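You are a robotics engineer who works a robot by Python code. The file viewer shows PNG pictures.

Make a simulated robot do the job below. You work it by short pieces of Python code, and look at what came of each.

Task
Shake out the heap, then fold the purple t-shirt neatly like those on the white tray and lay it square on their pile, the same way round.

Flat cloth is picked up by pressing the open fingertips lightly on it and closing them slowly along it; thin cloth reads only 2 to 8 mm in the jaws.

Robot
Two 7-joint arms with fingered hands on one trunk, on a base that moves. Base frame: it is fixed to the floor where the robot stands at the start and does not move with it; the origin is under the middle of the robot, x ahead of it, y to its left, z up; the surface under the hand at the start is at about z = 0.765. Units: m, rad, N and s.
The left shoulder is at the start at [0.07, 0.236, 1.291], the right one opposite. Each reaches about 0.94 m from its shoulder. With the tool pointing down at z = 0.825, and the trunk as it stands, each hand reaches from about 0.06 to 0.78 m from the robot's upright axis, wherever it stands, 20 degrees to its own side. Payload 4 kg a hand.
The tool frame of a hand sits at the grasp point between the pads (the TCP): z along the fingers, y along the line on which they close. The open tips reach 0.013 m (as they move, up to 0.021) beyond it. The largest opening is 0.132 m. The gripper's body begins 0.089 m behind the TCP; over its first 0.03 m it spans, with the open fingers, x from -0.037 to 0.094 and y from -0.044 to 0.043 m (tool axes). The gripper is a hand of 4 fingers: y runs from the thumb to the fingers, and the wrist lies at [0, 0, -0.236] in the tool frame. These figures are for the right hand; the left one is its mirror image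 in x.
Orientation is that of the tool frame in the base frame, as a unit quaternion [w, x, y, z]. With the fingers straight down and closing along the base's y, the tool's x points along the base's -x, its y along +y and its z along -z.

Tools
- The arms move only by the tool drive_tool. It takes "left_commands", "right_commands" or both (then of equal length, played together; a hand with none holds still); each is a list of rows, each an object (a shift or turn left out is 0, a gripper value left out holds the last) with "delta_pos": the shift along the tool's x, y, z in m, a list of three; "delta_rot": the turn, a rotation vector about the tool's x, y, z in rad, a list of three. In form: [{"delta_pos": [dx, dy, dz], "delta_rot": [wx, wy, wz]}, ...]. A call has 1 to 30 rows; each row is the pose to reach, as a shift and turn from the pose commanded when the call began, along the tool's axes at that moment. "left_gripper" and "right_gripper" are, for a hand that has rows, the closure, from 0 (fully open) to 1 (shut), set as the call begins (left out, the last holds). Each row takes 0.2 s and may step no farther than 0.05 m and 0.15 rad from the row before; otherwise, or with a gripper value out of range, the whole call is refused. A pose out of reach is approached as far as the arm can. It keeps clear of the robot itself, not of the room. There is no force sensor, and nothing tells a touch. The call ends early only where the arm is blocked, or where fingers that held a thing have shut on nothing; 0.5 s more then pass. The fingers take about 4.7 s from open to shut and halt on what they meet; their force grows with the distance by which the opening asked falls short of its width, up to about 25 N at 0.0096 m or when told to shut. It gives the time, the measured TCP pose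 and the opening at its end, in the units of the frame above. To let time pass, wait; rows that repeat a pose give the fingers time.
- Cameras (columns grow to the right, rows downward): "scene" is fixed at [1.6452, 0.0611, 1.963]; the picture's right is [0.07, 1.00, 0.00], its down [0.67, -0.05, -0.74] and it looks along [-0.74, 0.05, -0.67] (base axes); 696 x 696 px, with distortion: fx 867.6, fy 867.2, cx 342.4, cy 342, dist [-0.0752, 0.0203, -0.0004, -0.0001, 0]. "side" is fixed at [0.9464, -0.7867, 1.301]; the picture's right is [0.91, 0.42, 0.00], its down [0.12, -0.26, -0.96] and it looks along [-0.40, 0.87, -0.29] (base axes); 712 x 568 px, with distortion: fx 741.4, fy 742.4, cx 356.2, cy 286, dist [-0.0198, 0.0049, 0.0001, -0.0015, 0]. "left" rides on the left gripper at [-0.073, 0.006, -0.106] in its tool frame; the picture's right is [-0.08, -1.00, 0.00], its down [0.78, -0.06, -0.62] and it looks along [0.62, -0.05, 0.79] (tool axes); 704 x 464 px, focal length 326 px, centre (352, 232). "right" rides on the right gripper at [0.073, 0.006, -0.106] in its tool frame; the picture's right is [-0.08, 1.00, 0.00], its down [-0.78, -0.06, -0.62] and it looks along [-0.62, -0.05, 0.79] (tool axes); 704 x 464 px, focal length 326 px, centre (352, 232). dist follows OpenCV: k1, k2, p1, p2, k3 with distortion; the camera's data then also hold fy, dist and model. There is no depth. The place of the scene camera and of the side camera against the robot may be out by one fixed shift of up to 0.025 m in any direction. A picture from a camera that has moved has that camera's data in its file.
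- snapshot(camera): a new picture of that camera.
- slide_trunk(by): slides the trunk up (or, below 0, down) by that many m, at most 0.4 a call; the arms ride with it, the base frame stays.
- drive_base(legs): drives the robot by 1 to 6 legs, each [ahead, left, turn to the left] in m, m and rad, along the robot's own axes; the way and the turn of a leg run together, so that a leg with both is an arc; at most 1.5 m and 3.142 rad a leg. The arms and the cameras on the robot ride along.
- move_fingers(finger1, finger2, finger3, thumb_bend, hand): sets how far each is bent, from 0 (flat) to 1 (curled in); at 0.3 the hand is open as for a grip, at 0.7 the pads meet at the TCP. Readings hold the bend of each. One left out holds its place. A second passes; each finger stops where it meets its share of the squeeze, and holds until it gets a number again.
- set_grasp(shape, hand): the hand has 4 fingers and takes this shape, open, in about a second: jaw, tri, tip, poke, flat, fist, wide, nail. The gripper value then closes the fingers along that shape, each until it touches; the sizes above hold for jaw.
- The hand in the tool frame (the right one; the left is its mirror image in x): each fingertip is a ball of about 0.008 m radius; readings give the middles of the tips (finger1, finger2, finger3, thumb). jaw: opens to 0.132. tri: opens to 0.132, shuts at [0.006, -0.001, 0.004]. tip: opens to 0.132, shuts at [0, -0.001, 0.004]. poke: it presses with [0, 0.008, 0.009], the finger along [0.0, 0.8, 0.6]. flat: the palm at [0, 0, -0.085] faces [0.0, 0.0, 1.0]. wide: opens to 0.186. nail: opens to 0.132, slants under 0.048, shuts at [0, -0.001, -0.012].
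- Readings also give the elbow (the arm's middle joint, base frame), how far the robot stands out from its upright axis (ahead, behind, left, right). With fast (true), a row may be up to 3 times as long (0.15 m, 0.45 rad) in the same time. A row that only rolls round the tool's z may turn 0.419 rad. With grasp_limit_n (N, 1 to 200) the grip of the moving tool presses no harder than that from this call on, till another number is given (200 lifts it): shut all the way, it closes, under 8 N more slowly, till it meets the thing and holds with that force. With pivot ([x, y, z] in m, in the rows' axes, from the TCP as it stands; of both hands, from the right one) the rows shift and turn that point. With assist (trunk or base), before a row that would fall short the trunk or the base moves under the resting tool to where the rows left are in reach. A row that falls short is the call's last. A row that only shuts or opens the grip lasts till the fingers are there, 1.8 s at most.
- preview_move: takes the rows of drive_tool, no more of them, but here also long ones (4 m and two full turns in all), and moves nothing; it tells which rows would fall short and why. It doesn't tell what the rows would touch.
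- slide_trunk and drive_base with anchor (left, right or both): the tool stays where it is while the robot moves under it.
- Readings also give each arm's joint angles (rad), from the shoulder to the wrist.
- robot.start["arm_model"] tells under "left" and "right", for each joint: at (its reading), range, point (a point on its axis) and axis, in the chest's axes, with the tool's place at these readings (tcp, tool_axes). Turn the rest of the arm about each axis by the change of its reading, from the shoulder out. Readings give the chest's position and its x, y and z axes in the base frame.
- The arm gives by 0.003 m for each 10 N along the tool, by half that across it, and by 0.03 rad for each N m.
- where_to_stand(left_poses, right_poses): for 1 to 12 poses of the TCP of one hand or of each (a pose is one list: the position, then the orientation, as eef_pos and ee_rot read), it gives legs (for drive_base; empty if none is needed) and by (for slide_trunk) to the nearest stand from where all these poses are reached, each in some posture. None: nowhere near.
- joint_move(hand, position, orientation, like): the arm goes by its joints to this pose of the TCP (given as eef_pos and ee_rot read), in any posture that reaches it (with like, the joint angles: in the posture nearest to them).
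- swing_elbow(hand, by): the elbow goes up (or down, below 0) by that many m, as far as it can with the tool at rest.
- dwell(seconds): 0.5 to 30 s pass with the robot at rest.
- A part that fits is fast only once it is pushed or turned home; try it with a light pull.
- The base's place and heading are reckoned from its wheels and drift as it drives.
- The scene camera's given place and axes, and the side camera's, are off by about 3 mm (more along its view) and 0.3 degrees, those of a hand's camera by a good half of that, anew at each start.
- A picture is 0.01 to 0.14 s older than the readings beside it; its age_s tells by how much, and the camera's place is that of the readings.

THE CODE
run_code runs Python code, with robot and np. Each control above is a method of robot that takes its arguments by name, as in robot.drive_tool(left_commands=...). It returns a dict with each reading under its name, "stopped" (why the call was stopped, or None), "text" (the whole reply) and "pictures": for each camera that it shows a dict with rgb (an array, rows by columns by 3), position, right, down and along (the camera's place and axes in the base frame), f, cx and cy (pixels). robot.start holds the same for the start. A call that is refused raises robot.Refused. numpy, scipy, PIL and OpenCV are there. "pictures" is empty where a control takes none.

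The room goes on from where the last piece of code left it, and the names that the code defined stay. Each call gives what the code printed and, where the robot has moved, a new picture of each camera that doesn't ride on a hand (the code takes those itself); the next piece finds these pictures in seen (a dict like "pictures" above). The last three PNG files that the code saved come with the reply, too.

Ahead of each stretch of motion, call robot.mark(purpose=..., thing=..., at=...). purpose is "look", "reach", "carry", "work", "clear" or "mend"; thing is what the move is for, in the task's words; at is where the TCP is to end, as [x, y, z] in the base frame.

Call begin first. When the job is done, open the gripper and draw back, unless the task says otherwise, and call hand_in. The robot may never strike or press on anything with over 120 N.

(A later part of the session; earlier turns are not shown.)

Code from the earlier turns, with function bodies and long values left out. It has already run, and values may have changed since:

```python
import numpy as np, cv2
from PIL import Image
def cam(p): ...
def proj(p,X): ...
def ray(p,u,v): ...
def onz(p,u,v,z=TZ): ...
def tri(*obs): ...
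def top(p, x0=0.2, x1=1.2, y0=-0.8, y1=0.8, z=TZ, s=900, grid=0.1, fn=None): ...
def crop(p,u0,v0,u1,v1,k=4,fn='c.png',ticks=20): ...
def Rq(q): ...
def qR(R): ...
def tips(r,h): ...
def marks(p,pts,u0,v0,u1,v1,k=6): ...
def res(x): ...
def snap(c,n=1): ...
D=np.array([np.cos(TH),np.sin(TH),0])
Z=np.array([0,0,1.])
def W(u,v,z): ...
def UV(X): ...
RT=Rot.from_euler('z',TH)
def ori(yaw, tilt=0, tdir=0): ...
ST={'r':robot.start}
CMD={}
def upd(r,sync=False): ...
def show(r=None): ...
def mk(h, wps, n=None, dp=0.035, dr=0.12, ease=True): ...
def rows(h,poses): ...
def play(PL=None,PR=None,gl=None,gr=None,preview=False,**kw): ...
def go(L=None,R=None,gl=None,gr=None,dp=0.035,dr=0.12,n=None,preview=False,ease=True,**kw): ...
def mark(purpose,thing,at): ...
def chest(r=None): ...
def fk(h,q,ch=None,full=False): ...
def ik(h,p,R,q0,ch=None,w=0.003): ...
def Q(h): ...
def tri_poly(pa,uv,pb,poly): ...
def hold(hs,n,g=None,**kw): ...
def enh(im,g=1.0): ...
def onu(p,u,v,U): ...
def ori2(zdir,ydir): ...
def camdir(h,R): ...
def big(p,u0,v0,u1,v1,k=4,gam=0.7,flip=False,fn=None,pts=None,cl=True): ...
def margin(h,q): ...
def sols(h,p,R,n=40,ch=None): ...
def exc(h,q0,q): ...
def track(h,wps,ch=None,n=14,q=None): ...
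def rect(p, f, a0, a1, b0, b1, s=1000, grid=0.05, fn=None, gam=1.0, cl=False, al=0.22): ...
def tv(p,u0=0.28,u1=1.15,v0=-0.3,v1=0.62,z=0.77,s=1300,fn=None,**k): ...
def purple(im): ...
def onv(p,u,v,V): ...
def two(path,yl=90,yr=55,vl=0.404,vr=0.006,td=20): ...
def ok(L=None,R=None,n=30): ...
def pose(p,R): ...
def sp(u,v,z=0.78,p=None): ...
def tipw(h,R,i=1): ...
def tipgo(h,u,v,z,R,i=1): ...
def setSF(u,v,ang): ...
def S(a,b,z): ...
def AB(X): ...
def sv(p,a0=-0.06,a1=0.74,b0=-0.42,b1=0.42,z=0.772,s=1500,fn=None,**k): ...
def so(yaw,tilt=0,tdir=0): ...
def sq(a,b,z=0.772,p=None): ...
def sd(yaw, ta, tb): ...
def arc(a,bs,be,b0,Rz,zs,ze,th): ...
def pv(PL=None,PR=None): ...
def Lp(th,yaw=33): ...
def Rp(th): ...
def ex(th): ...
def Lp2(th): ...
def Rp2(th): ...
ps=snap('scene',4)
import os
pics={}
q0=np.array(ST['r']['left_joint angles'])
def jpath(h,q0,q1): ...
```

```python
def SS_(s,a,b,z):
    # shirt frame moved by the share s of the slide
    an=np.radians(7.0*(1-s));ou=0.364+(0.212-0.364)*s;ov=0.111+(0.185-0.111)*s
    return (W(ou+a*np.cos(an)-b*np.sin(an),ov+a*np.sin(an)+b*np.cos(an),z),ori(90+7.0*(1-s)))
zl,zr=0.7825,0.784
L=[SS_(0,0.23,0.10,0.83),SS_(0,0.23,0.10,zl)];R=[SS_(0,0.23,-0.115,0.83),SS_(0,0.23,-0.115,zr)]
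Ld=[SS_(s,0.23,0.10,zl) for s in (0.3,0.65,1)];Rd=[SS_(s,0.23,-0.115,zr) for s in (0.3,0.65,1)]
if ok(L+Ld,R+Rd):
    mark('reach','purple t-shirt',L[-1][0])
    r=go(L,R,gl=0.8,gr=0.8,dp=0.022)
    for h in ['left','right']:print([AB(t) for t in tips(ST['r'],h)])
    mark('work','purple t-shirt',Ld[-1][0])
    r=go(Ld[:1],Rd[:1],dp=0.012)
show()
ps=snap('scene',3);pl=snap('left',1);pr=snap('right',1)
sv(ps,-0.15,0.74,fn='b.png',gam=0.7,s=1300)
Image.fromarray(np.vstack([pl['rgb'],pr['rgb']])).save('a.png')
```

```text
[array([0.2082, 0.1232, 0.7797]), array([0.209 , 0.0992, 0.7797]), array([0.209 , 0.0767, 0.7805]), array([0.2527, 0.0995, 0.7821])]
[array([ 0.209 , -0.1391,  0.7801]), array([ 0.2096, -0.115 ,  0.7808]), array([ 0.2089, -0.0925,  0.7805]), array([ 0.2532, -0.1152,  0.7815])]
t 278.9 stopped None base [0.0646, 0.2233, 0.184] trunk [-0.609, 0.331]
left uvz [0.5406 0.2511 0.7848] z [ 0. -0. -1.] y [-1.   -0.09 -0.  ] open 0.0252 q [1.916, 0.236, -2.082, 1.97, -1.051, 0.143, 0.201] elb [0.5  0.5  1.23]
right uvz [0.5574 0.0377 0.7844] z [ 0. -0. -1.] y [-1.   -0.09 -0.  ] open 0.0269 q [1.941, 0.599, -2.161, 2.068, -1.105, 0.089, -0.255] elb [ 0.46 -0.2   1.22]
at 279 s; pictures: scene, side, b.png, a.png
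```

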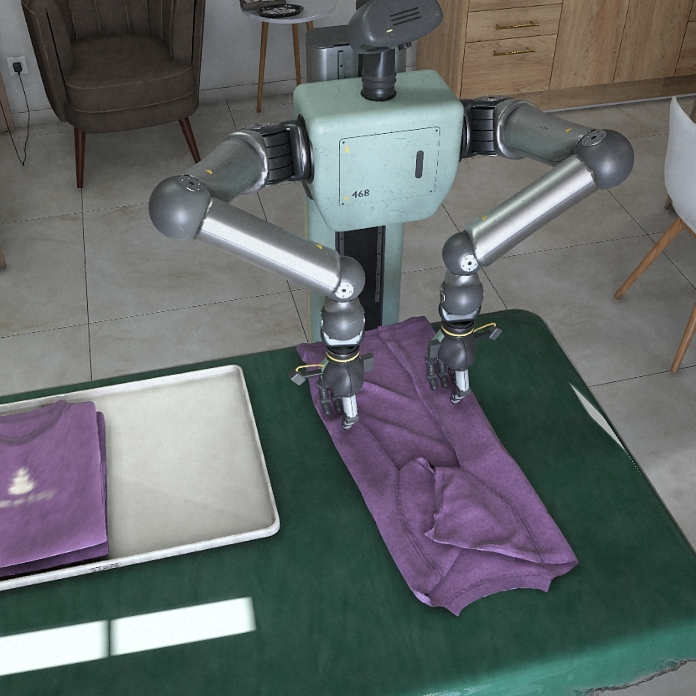

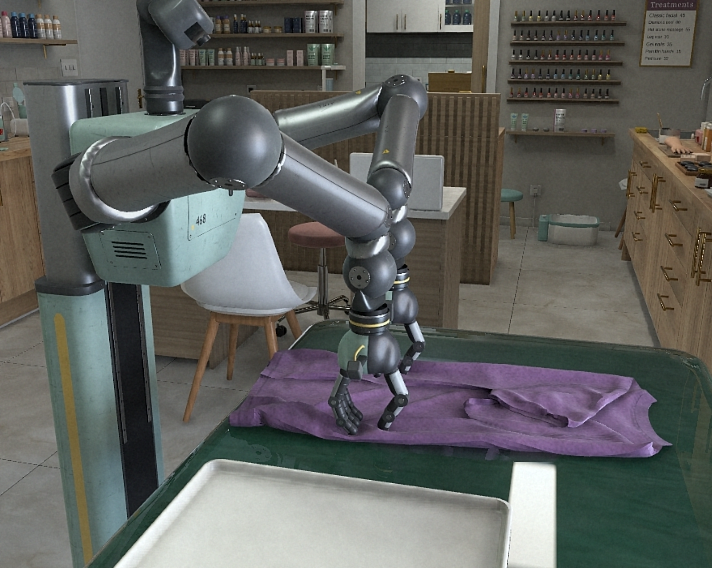

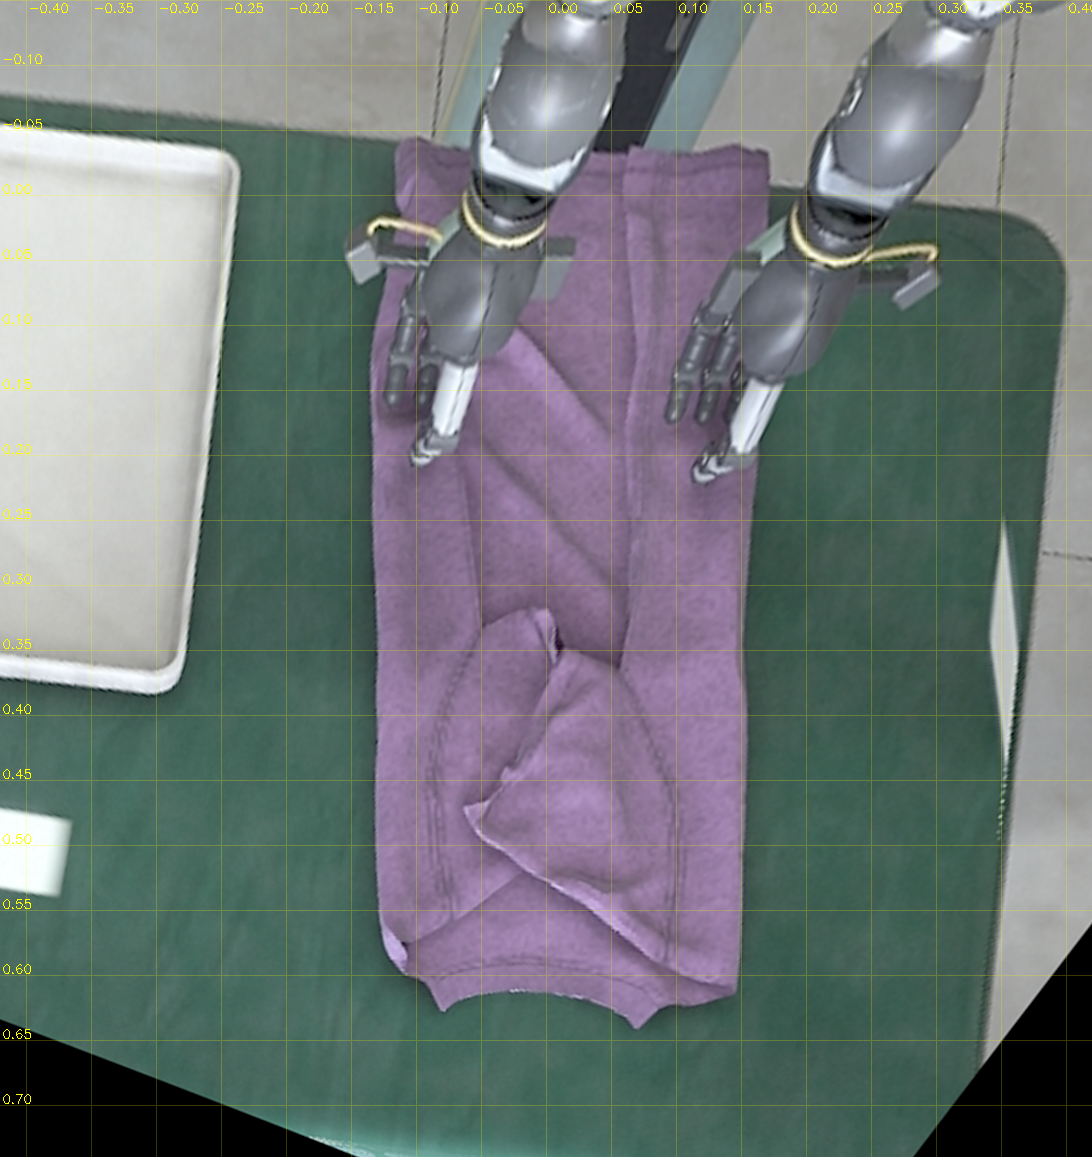

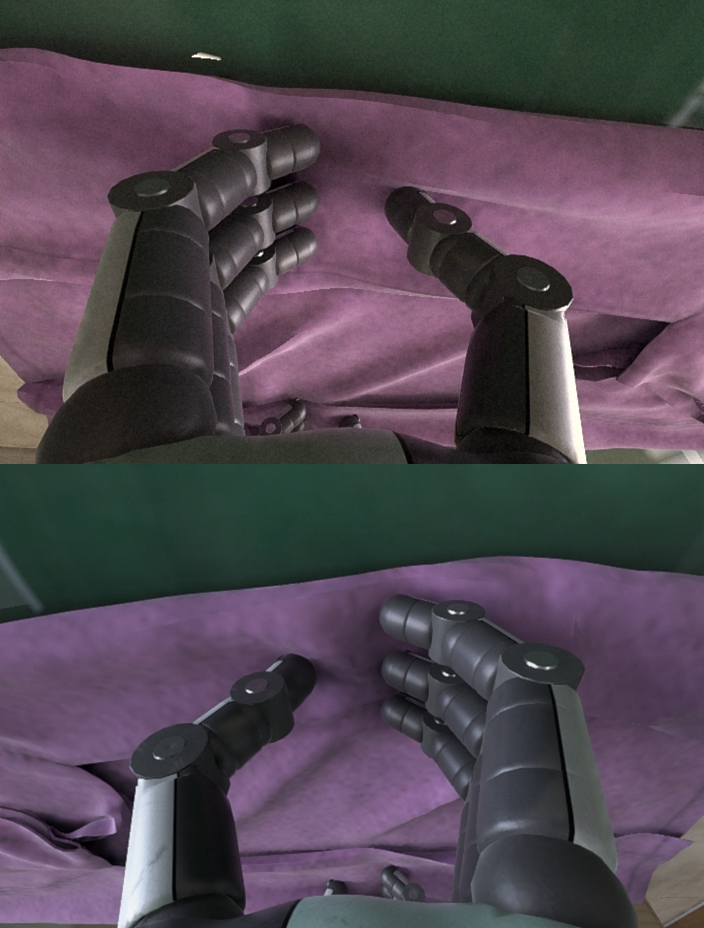

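```python
r=go(Ld[1:],Rd[1:],dp=0.014)
Lu=[(Ld[-1][0]+Z*0.04,ori(90)),(W(0.62,0.305,0.89),ori(95)),(W(0.78,0.31,0.89),ori(100,6,-40))]
Ru=[(Rd[-1][0]+Z*0.04,ori(90)),(W(0.62,0.07,0.89),ori(85)),(W(0.78,0.07,0.89),ori(80,6,40))]
if ok(Lu,Ru):
    mark('reach','purple t-shirt',W(0.848,0.305,0.781))
    r=go(Lu,Ru,dp=0.035)
show()
setSF(0.212,0.185,0.0)
ps=snap('scene',4);pl=snap('left',2);pr=snap('right',2);pd=snap('side',3)
sv(ps,-0.05,0.74,-0.3,0.3,fn='b.png',gam=0.7,s=1400)
Image.fromarray(np.vstack([pl['rgb'],pr['rgb']])).save('a.png')
```

```text
t 285.8 stopped None base [0.0646, 0.2233, 0.184] trunk [-0.609, 0.331]
left uvz [0.7803 0.3102 0.89  ] z [ 0.08 -0.06 -1.  ] y [-0.98 -0.18 -0.07] open 0.0245 q [1.993, 0.145, -2.225, 1.131, -1.091, 0.586, -0.374] elb [0.49 0.47 1.25]
right uvz [0.7802 0.0696 0.8902] z [ 0.08  0.07 -0.99] y [-0.98  0.18 -0.07] open 0.0262 q [1.981, 0.264, -2.171, 1.178, -1.148, 0.52, -0.45] elb [ 0.49 -0.09  1.25]
at 286 s; pictures: scene, side, b.png, a.png
```

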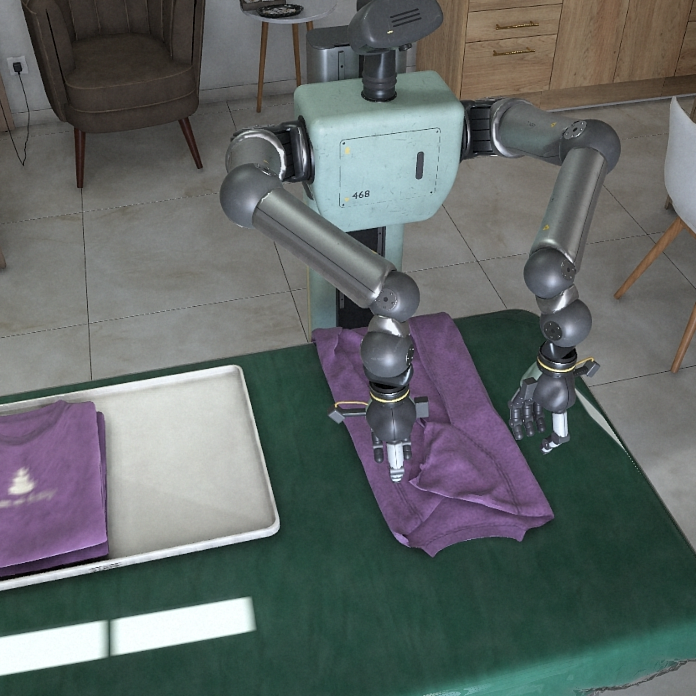

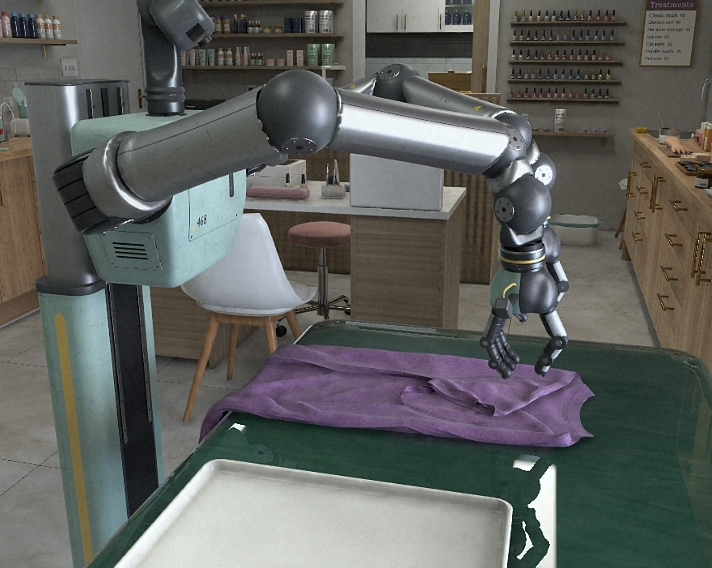

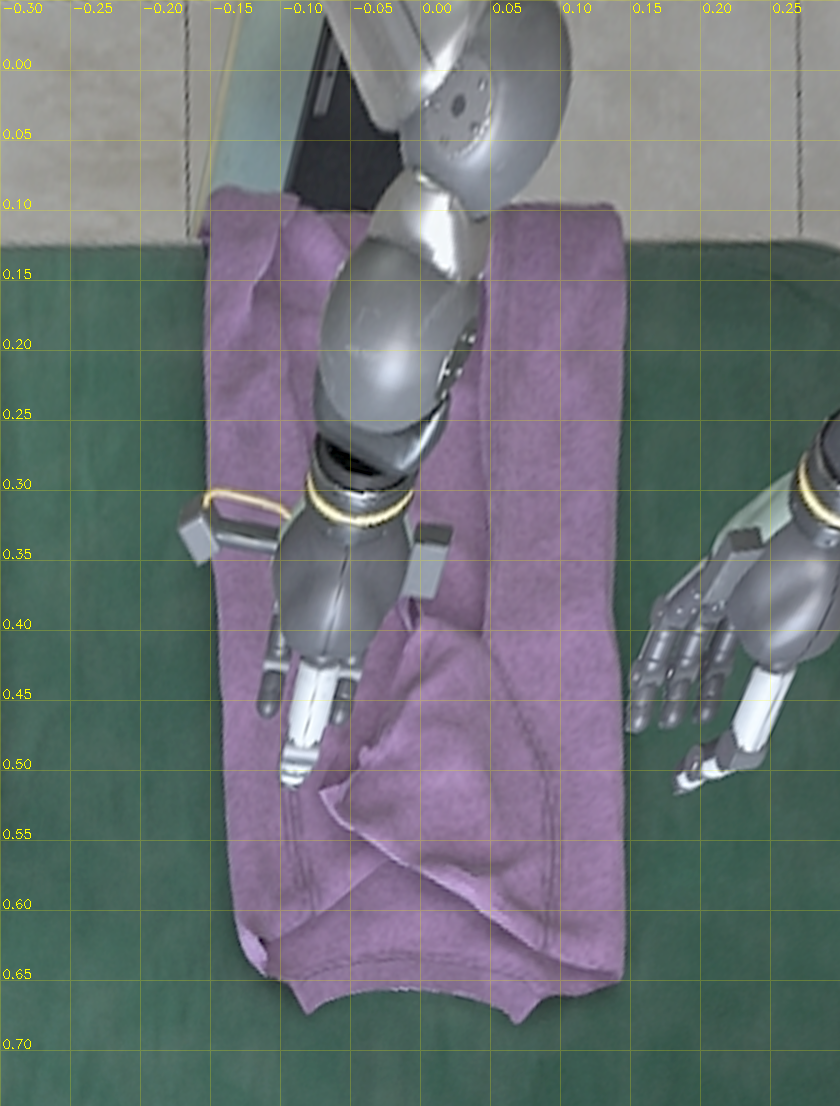

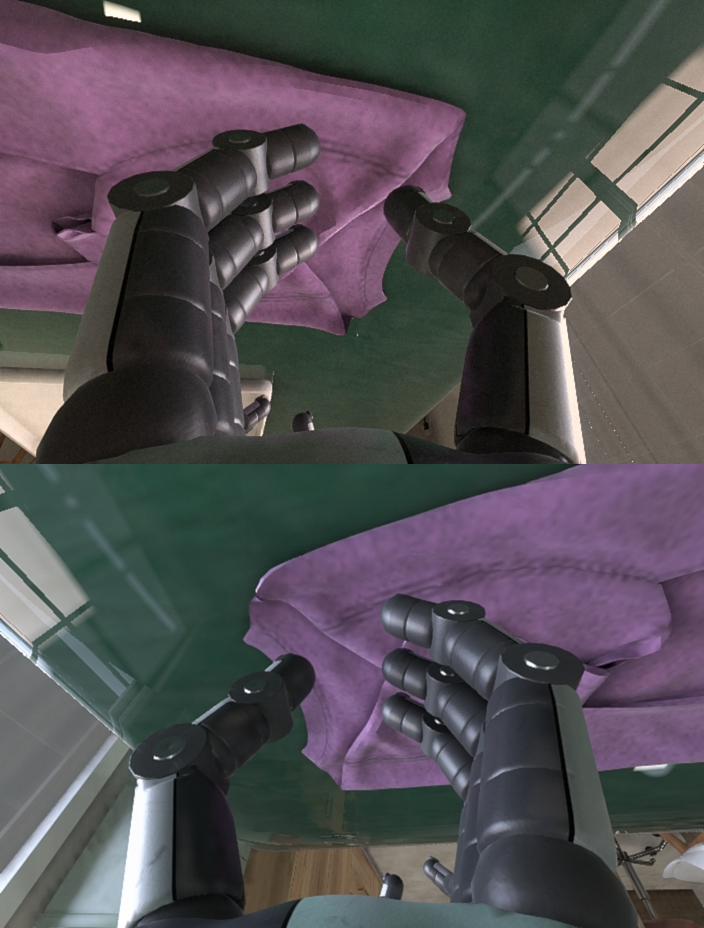

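```python
k=dict(s=4500,gam=0.7,z=0.775)
A=np.hstack([sv(ps,0.56,0.70,-0.17,-0.03,**k),sv(ps,0.56,0.70,0.03,0.17,**k)])
B=np.hstack([sv(pr,0.56,0.70,-0.17,-0.03,**k),sv(pl,0.56,0.70,0.03,0.17,**k)])
Image.fromarray(np.vstack([A,B])).save('a.png')
big(pd,180,330,330,470,6,0.7,fn='b.png');
```

```text
at 286 s; pictures: a.png, b.png
```

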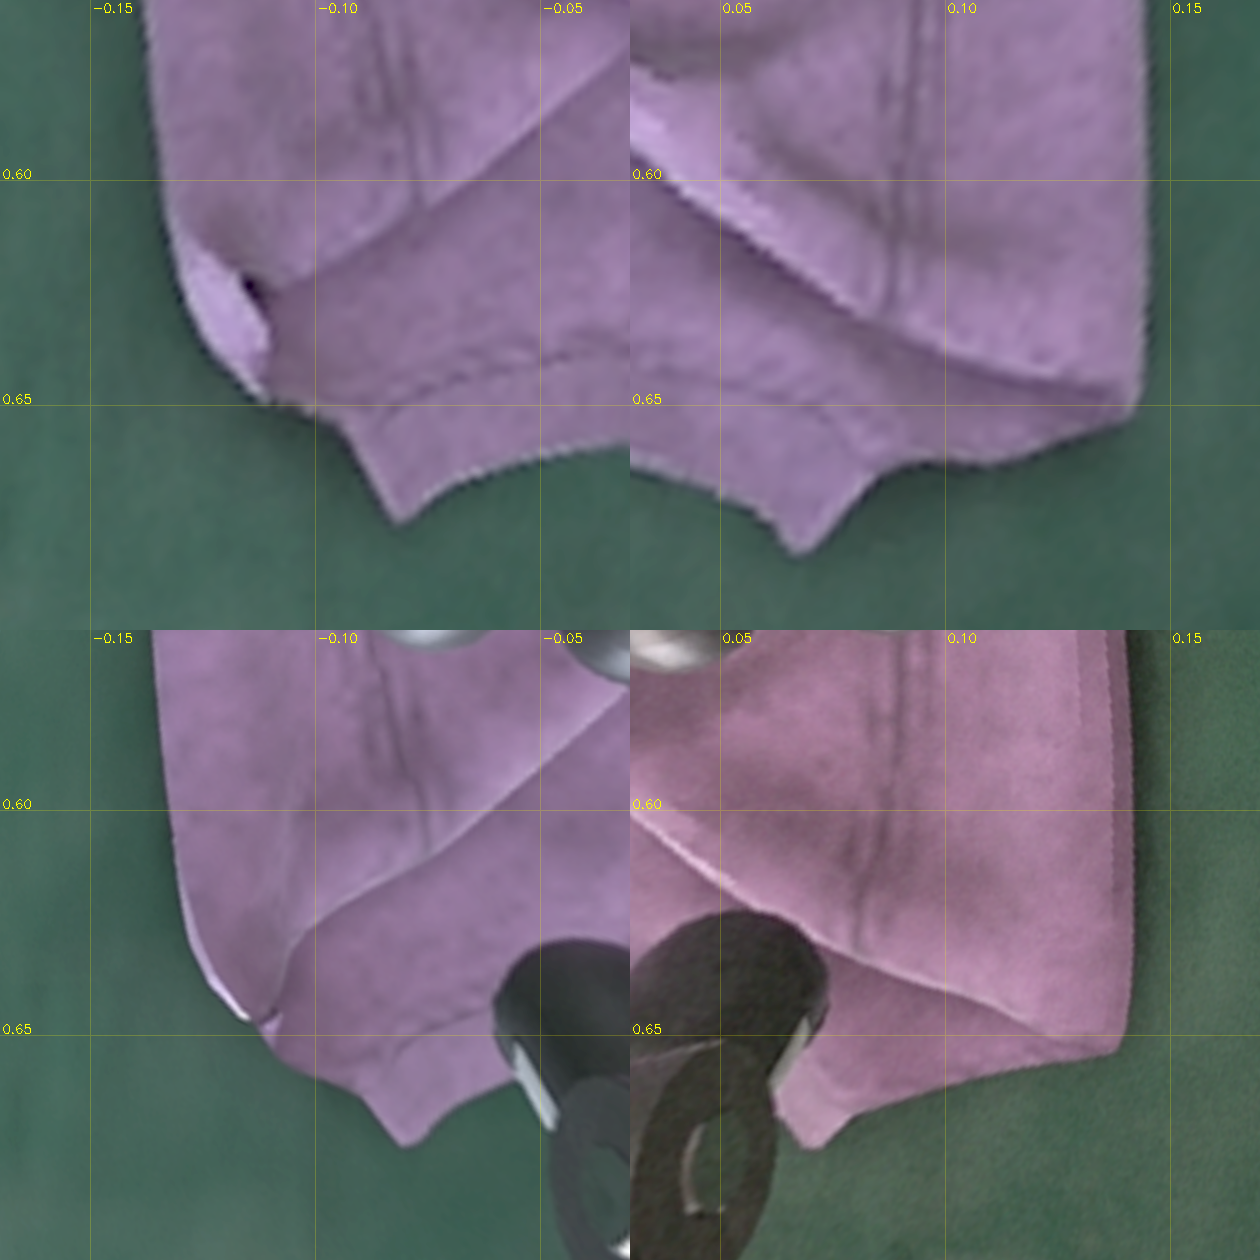

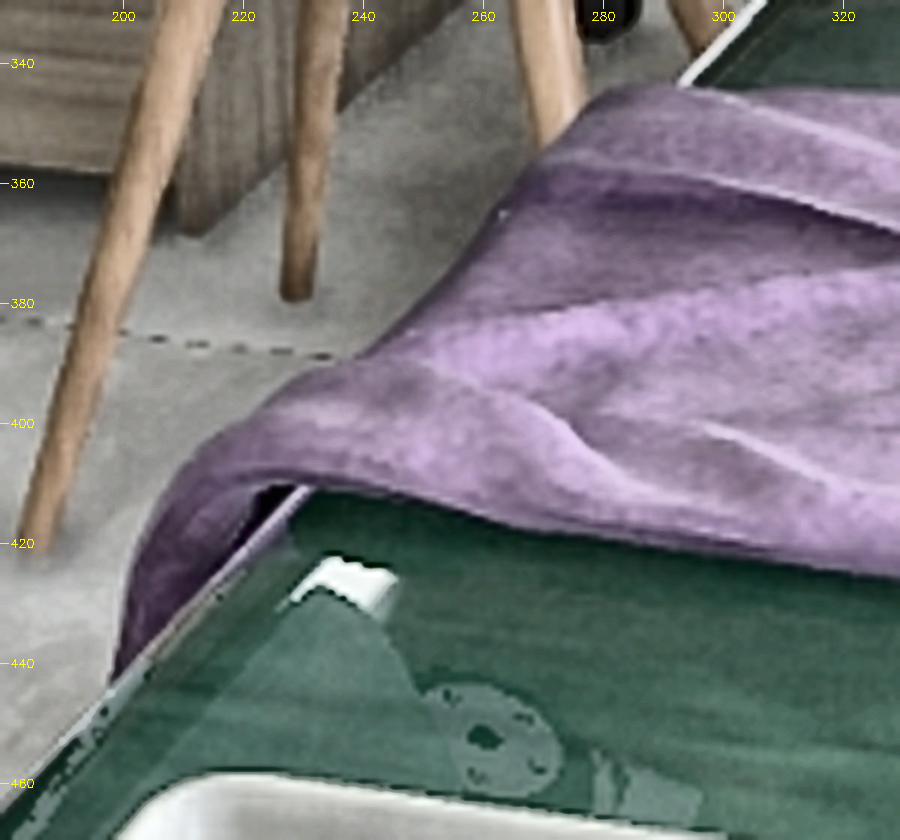

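```python
pLs=S(0.649,0.118,0.781);pRs=S(0.636,-0.115,0.781)
def tipsat(h,p,R,g):
    o=0.132*(1-g)/2+0.008;sx=1 if h=='right' else -1
    return [AB(p+R.apply(t)).round(3) for t in ([0.023*sx,o,0.005],[0,o,0.005],[-0.023*sx,o,0.005],[0,-o-0.002,0.004])]
for ta,tb in [(4,-6),(6,-6),(8,-6),(8,-10),(10,-8),(12,-8)]:
    R_=sd(105,ta,tb);print('L',ta,tb,ok(L=[(pLs+Z*0.04,R_),(pLs,R_)]),tipsat('left',pLs,R_,0.78))
for ta,tb in [(2,4),(4,4),(6,6),(8,6)]:
    R_=sd(75,ta,tb);print('R',ta,tb,ok(R=[(pRs+Z*0.04,R_),(pRs,R_)]),tipsat('right',pRs,R_,0.75))
```

```text
left hand would fall short: row 15, 16, 17, 18, 19, 20, 21, 22, 23, 24, 25, 26, 27, 28, 29, 30 (row 15: joint 3 at its end (1 is at the shoulder); short by 0.004 m and 0.
L 4 -6 False [array([0.622, 0.134, 0.772]), array([0.628, 0.112, 0.775]), array([0.634, 0.09 , 0.778]), array([0.673, 0.124, 0.778])]
left hand would fall short: row 27, 28, 29, 30 (row 27: joint 3 at its end (1 is at the shoulder); short by 0.006 m and 0.0 rad; another posture of the arm reaches the la
L 6 -6 False [array([0.622, 0.134, 0.772]), array([0.628, 0.112, 0.774]), array([0.634, 0.09 , 0.777]), array([0.673, 0.124, 0.779])]
L 8 -6 True [array([0.622, 0.134, 0.77 ]), array([0.628, 0.112, 0.774]), array([0.634, 0.09 , 0.777]), array([0.673, 0.124, 0.78 ])]
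L 8 -10 True [array([0.622, 0.133, 0.77 ]), array([0.628, 0.111, 0.774]), array([0.634, 0.089, 0.779]), array([0.673, 0.124, 0.779])]
L 10 -8 True [array([0.623, 0.133, 0.769]), array([0.628, 0.111, 0.773]), array([0.634, 0.089, 0.777]), array([0.673, 0.124, 0.78 ])]
L 12 -8 True [array([0.623, 0.133, 0.768]), array([0.629, 0.111, 0.772]), array([0.634, 0.089, 0.777]), array([0.673, 0.124, 0.781])]
right hand would fall short: row 20, 21, 22, 23, 24, 25, 26, 27, 28, 29, 30 (row 20: joint 3 at its end (1 is at the shoulder); short by 0.004 m and 0.0 rad; another post
R 2 4 False [array([ 0.607, -0.13 ,  0.774]), array([ 0.612, -0.108,  0.776]), array([ 0.618, -0.086,  0.777]), array([ 0.662, -0.122,  0.777])]
R 4 4 True [array([ 0.607, -0.13 ,  0.773]), array([ 0.613, -0.108,  0.775]), array([ 0.619, -0.086,  0.777]), array([ 0.662, -0.122,  0.778])]
R 6 6 True [array([ 0.607, -0.13 ,  0.771]), array([ 0.613, -0.108,  0.774]), array([ 0.619, -0.086,  0.777]), array([ 0.662, -0.122,  0.779])]
R 8 6 True [array([ 0.608, -0.13 ,  0.77 ]), array([ 0.613, -0.108,  0.774]), array([ 0.619, -0.086,  0.777]), array([ 0.662, -0.122,  0.78 ])]
at 286 s; pictures: scene, side
```

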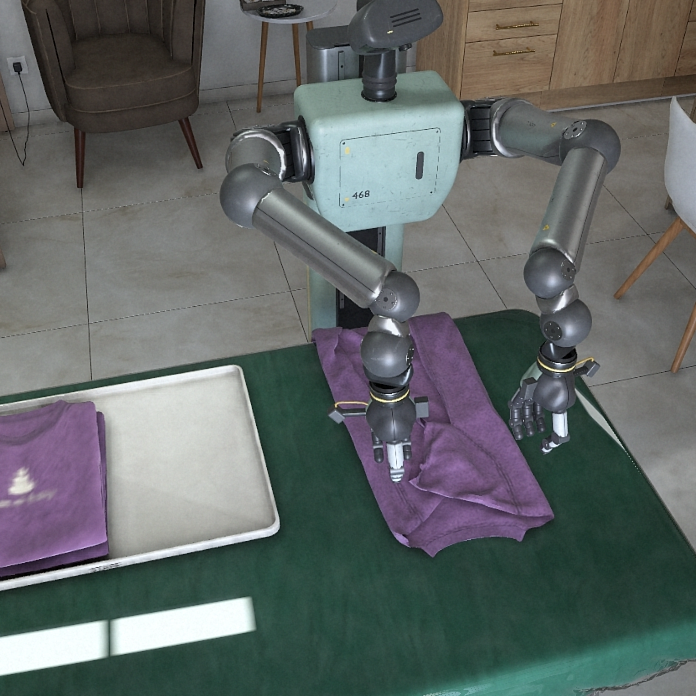

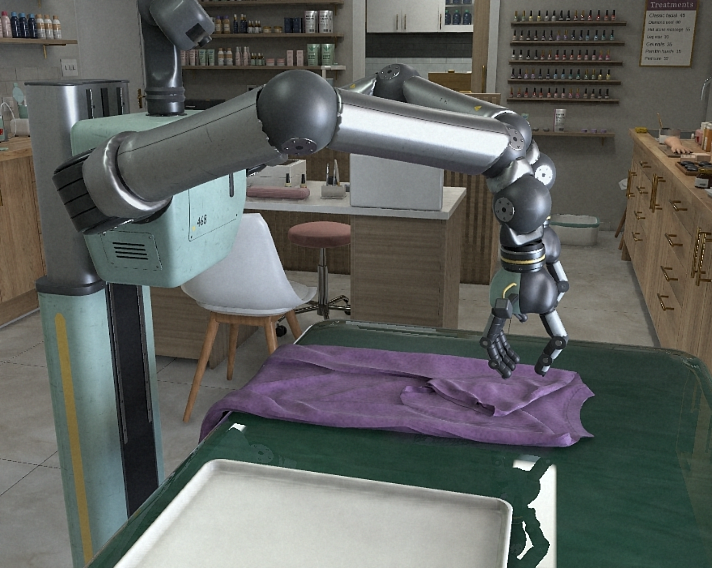

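```python
RLs=sd(106,8.5,-3);RRs=sd(75,4.5,1.5)
pLs=S(0.649,0.118,0.780);pRs=S(0.636,-0.115,0.7805)
L=[(pLs+Z*0.04-D*0.01,RLs),(pLs,RLs)];R=[(pRs+Z*0.04-D*0.01,RRs),(pRs,RRs)]
if ok(L,R):
    r=go(L,R,gl=0.77,gr=0.75,dp=0.02)
show()
for h in ['left','right']:print([AB(t) for t in tips(ST['r'],h)])
pl=snap('left',2);pr=snap('right',2)
Image.fromarray(np.vstack([big(pl,200,80,520,300,3,0.7),big(pr,190,80,510,300,3,0.7)])).save('a.png')
```

```text
t 288.2 stopped None base [0.0645, 0.2233, 0.184] trunk [-0.609, 0.331]
left uvz [0.8611 0.3031 0.7856] z [ 0.14 -0.05 -0.99] y [-0.95 -0.29 -0.12] open 0.0286 q [1.62, -0.168, -2.51, 0.393, -0.941, 0.805, -0.401] elb [0.51 0.37 1.12]
right uvz [0.8485 0.0701 0.7849] z [ 0.08  0.03 -1.  ] y [-0.96  0.26 -0.07] open 0.0323 q [1.646, -0.073, -2.47, 0.461, -1.028, 0.792, -0.529] elb [0.52 0.02 1.13]
[array([0.6238, 0.1347, 0.777 ]), array([0.6292, 0.1115, 0.7776]), array([0.6345, 0.0893, 0.7792]), array([0.6725, 0.1247, 0.7843])]
[array([ 0.6077, -0.1302,  0.7772]), array([ 0.6142, -0.108 ,  0.7783]), array([ 0.6183, -0.086 ,  0.7791]), array([ 0.6621, -0.1216,  0.7832])]
at 288 s; pictures: scene, side, a.png
```

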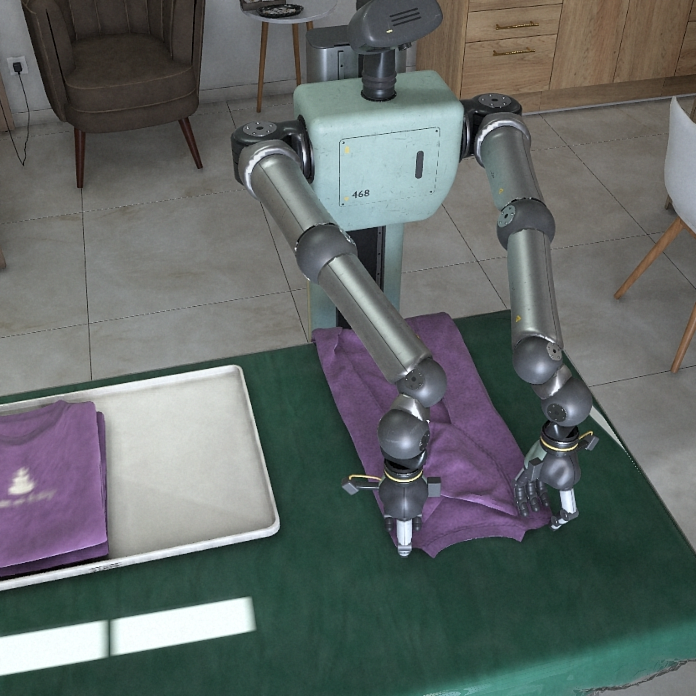

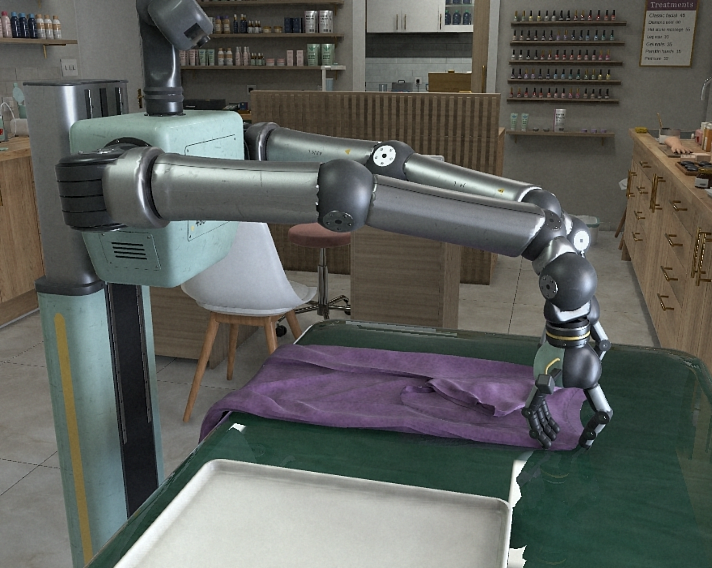

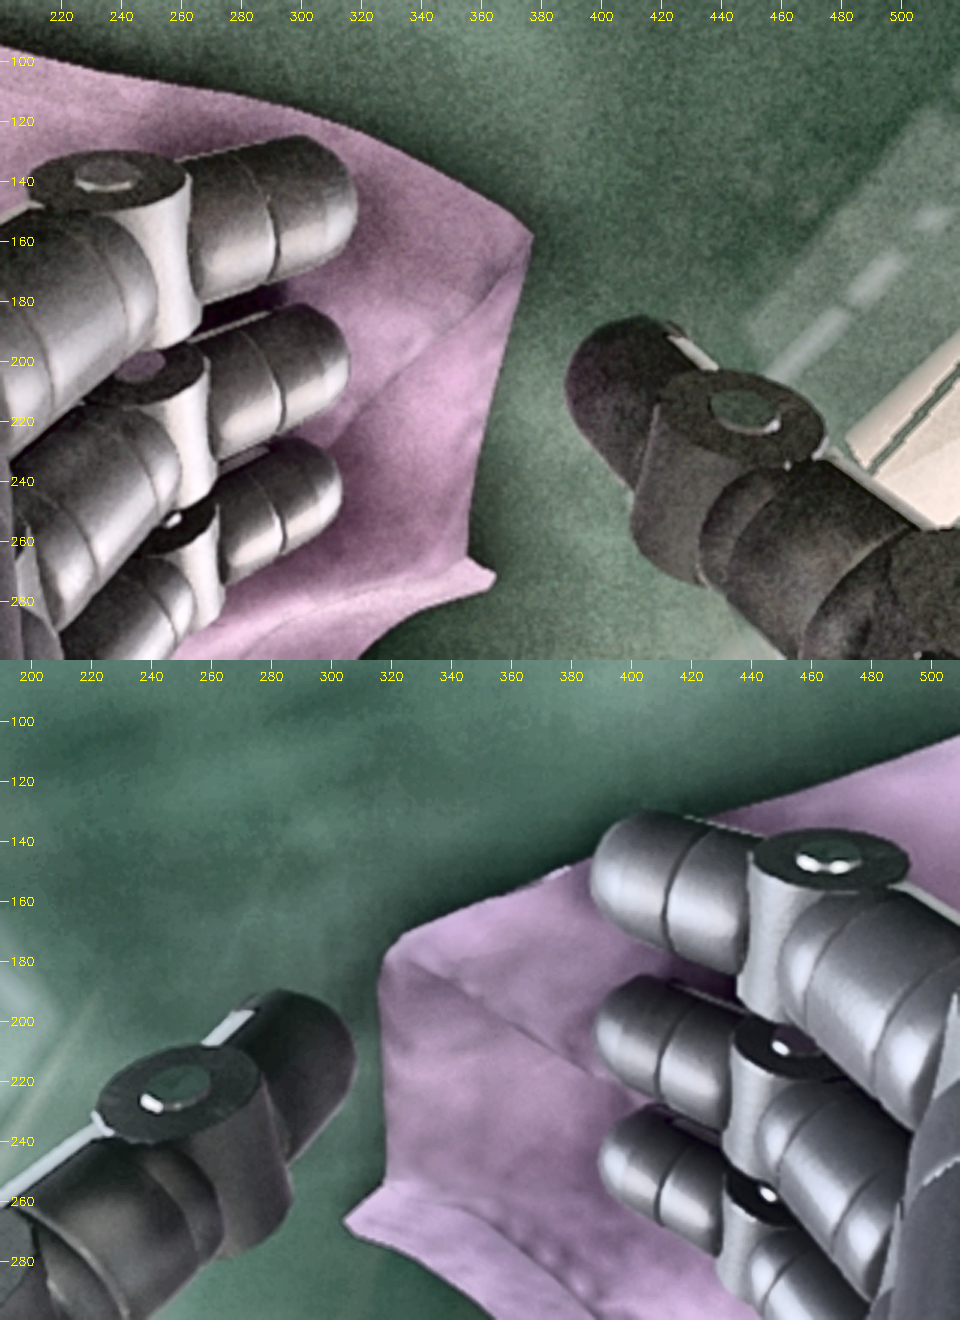

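```python
r=hold(['left','right'],4,0.9)
for h in ['left','right']:
    r=robot.move_fingers(finger2=0.8,thumb_bend=0.8,hand=h);upd(r)
for h in ['left','right']:print(r[h+'_bend'],r[h+'_opening'],[AB(t) for t in tips(ST['r'],h)])
pl=snap('left',2);pr=snap('right',2)
Image.fromarray(np.vstack([big(pl,200,80,520,300,3,0.7),big(pr,190,80,510,300,3,0.7)])).save('a.png')
ps=snap('scene',3);big(ps,360,470,600,580,5,0.7,fn='b.png');
```

```text
[0.66, 0.71, 0.66, 0.72] 0.0146 [array([0.6326, 0.136 , 0.7783]), array([0.6445, 0.1156, 0.784 ]), array([0.6445, 0.091 , 0.7807]), array([0.6557, 0.1192, 0.7874])]
[0.67, 0.7, 0.66, 0.72] 0.0143 [array([ 0.6192, -0.1337,  0.7773]), array([ 0.6288, -0.1131,  0.7809]), array([ 0.631 , -0.0896,  0.7794]), array([ 0.6412, -0.1165,  0.7862])]
at 293 s; pictures: scene, side, a.png, b.png
```

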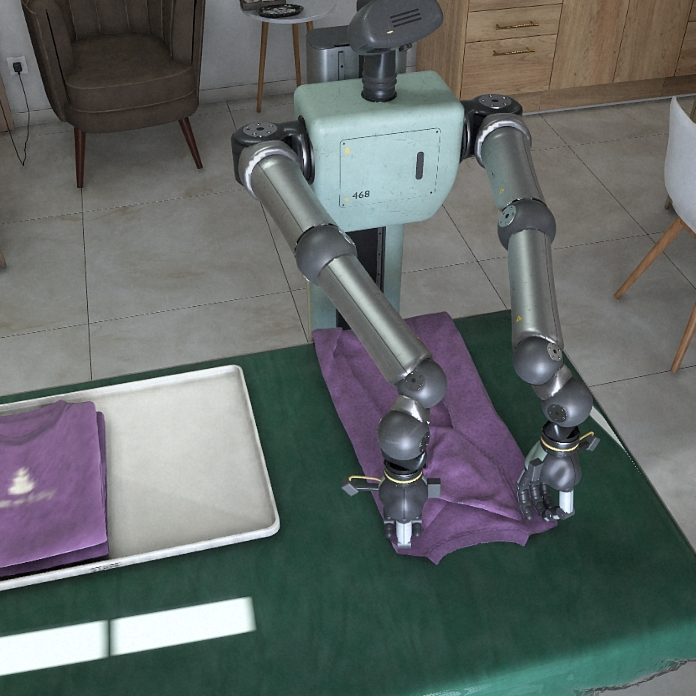

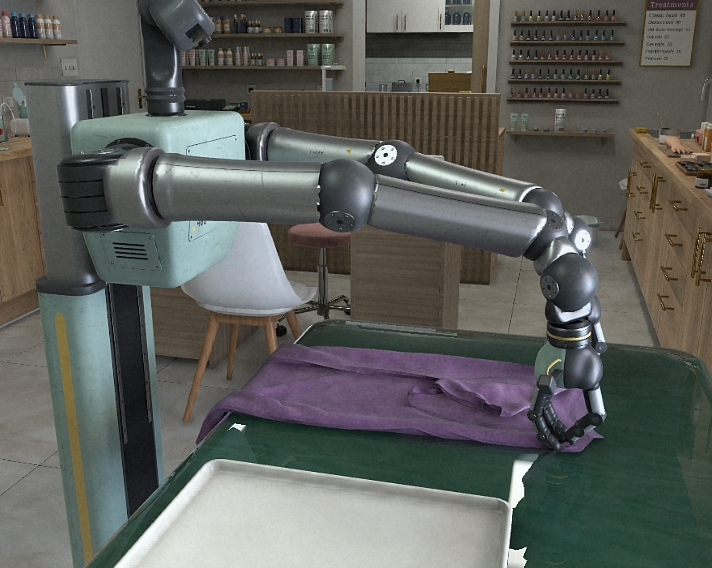

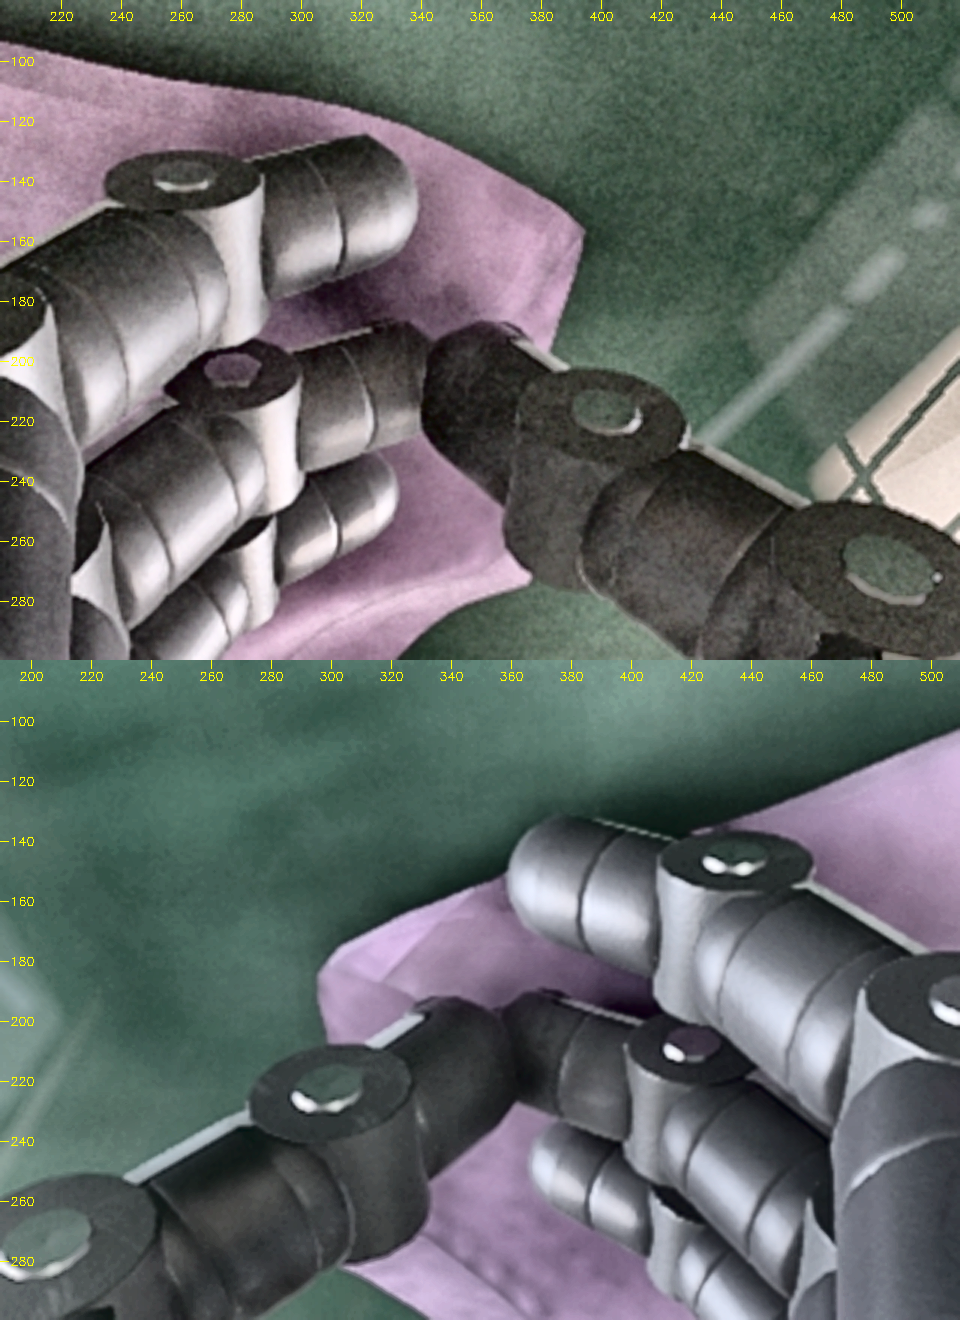

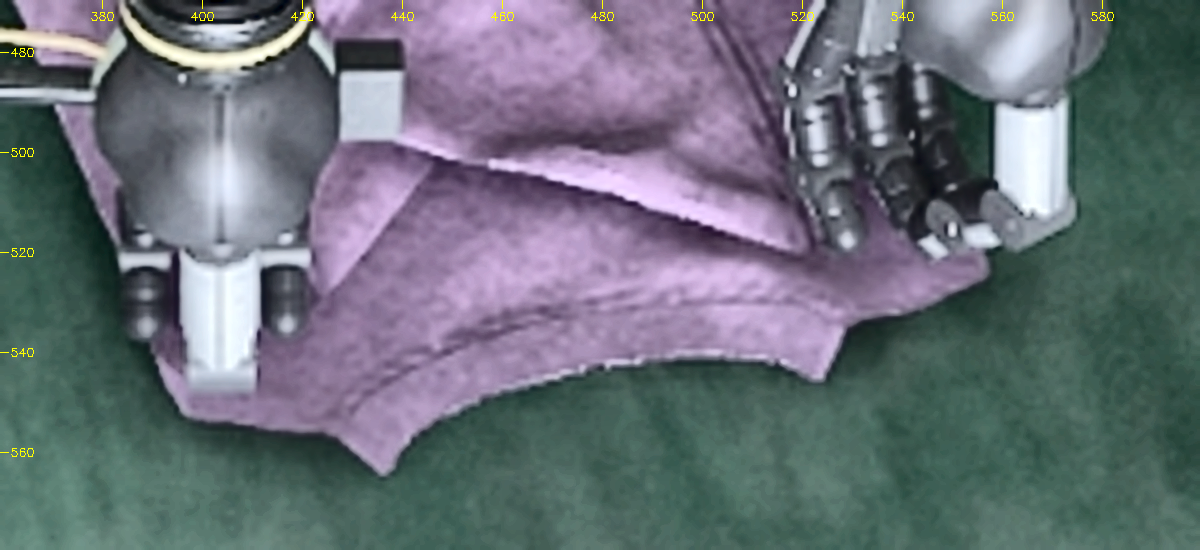

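```python
RL_=sd(106,-2,0);RR_=sd(75,-2.5,0)
pL2=pLs-D*0.046;pL2[2]=0.7795;pR2=pRs-D*0.046;pR2[2]=0.780
L=[(pL2,RL_)];R=[(pR2,RR_)]
if ok(L,R):
    mark('mend','purple t-shirt',pL2)
    r=hold(['left','right'],5,0.75)
    r=go(L,R,dp=0.008)
show()
for h in ['left','right']:print([AB(t) for t in tips(ST['r'],h)])
pl=snap('left',2);pr=snap('right',2)
Image.fromarray(np.vstack([big(pl,200,80,520,300,3,0.7),big(pr,190,80,510,300,3,0.7)])).save('a.png')
```

```text
left hand would fall short: row 22, 23, 24, 25, 26, 27, 28, 29 (row 22: joint 3 at its end (1 is at the shoulder); short by 0.003 m and 0.035 rad; another posture of the 
t 292.8 stopped None base [0.0646, 0.2233, 0.184] trunk [-0.608, 0.332]
left uvz [0.8638 0.3032 0.7868] z [ 0.14 -0.04 -0.99] y [-0.95 -0.28 -0.13] open 0.0146 q [1.627, -0.166, -2.503, 0.398, -0.946, 0.796, -0.412] elb [0.51 0.37 1.12]
right uvz [0.8502 0.0693 0.7845] z [ 0.08  0.03 -1.  ] y [-0.96  0.26 -0.07] open 0.0143 q [1.651, -0.068, -2.459, 0.469, -1.033, 0.778, -0.534] elb [0.52 0.02 1.13]
[array([0.6326, 0.136 , 0.7783]), array([0.6445, 0.1156, 0.784 ]), array([0.6445, 0.091 , 0.7807]), array([0.6557, 0.1192, 0.7874])]
[array([ 0.6192, -0.1337,  0.7773]), array([ 0.6288, -0.1131,  0.7809]), array([ 0.631 , -0.0896,  0.7794]), array([ 0.6412, -0.1165,  0.7862])]
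at 293 s; pictures: scene, side, a.png
```

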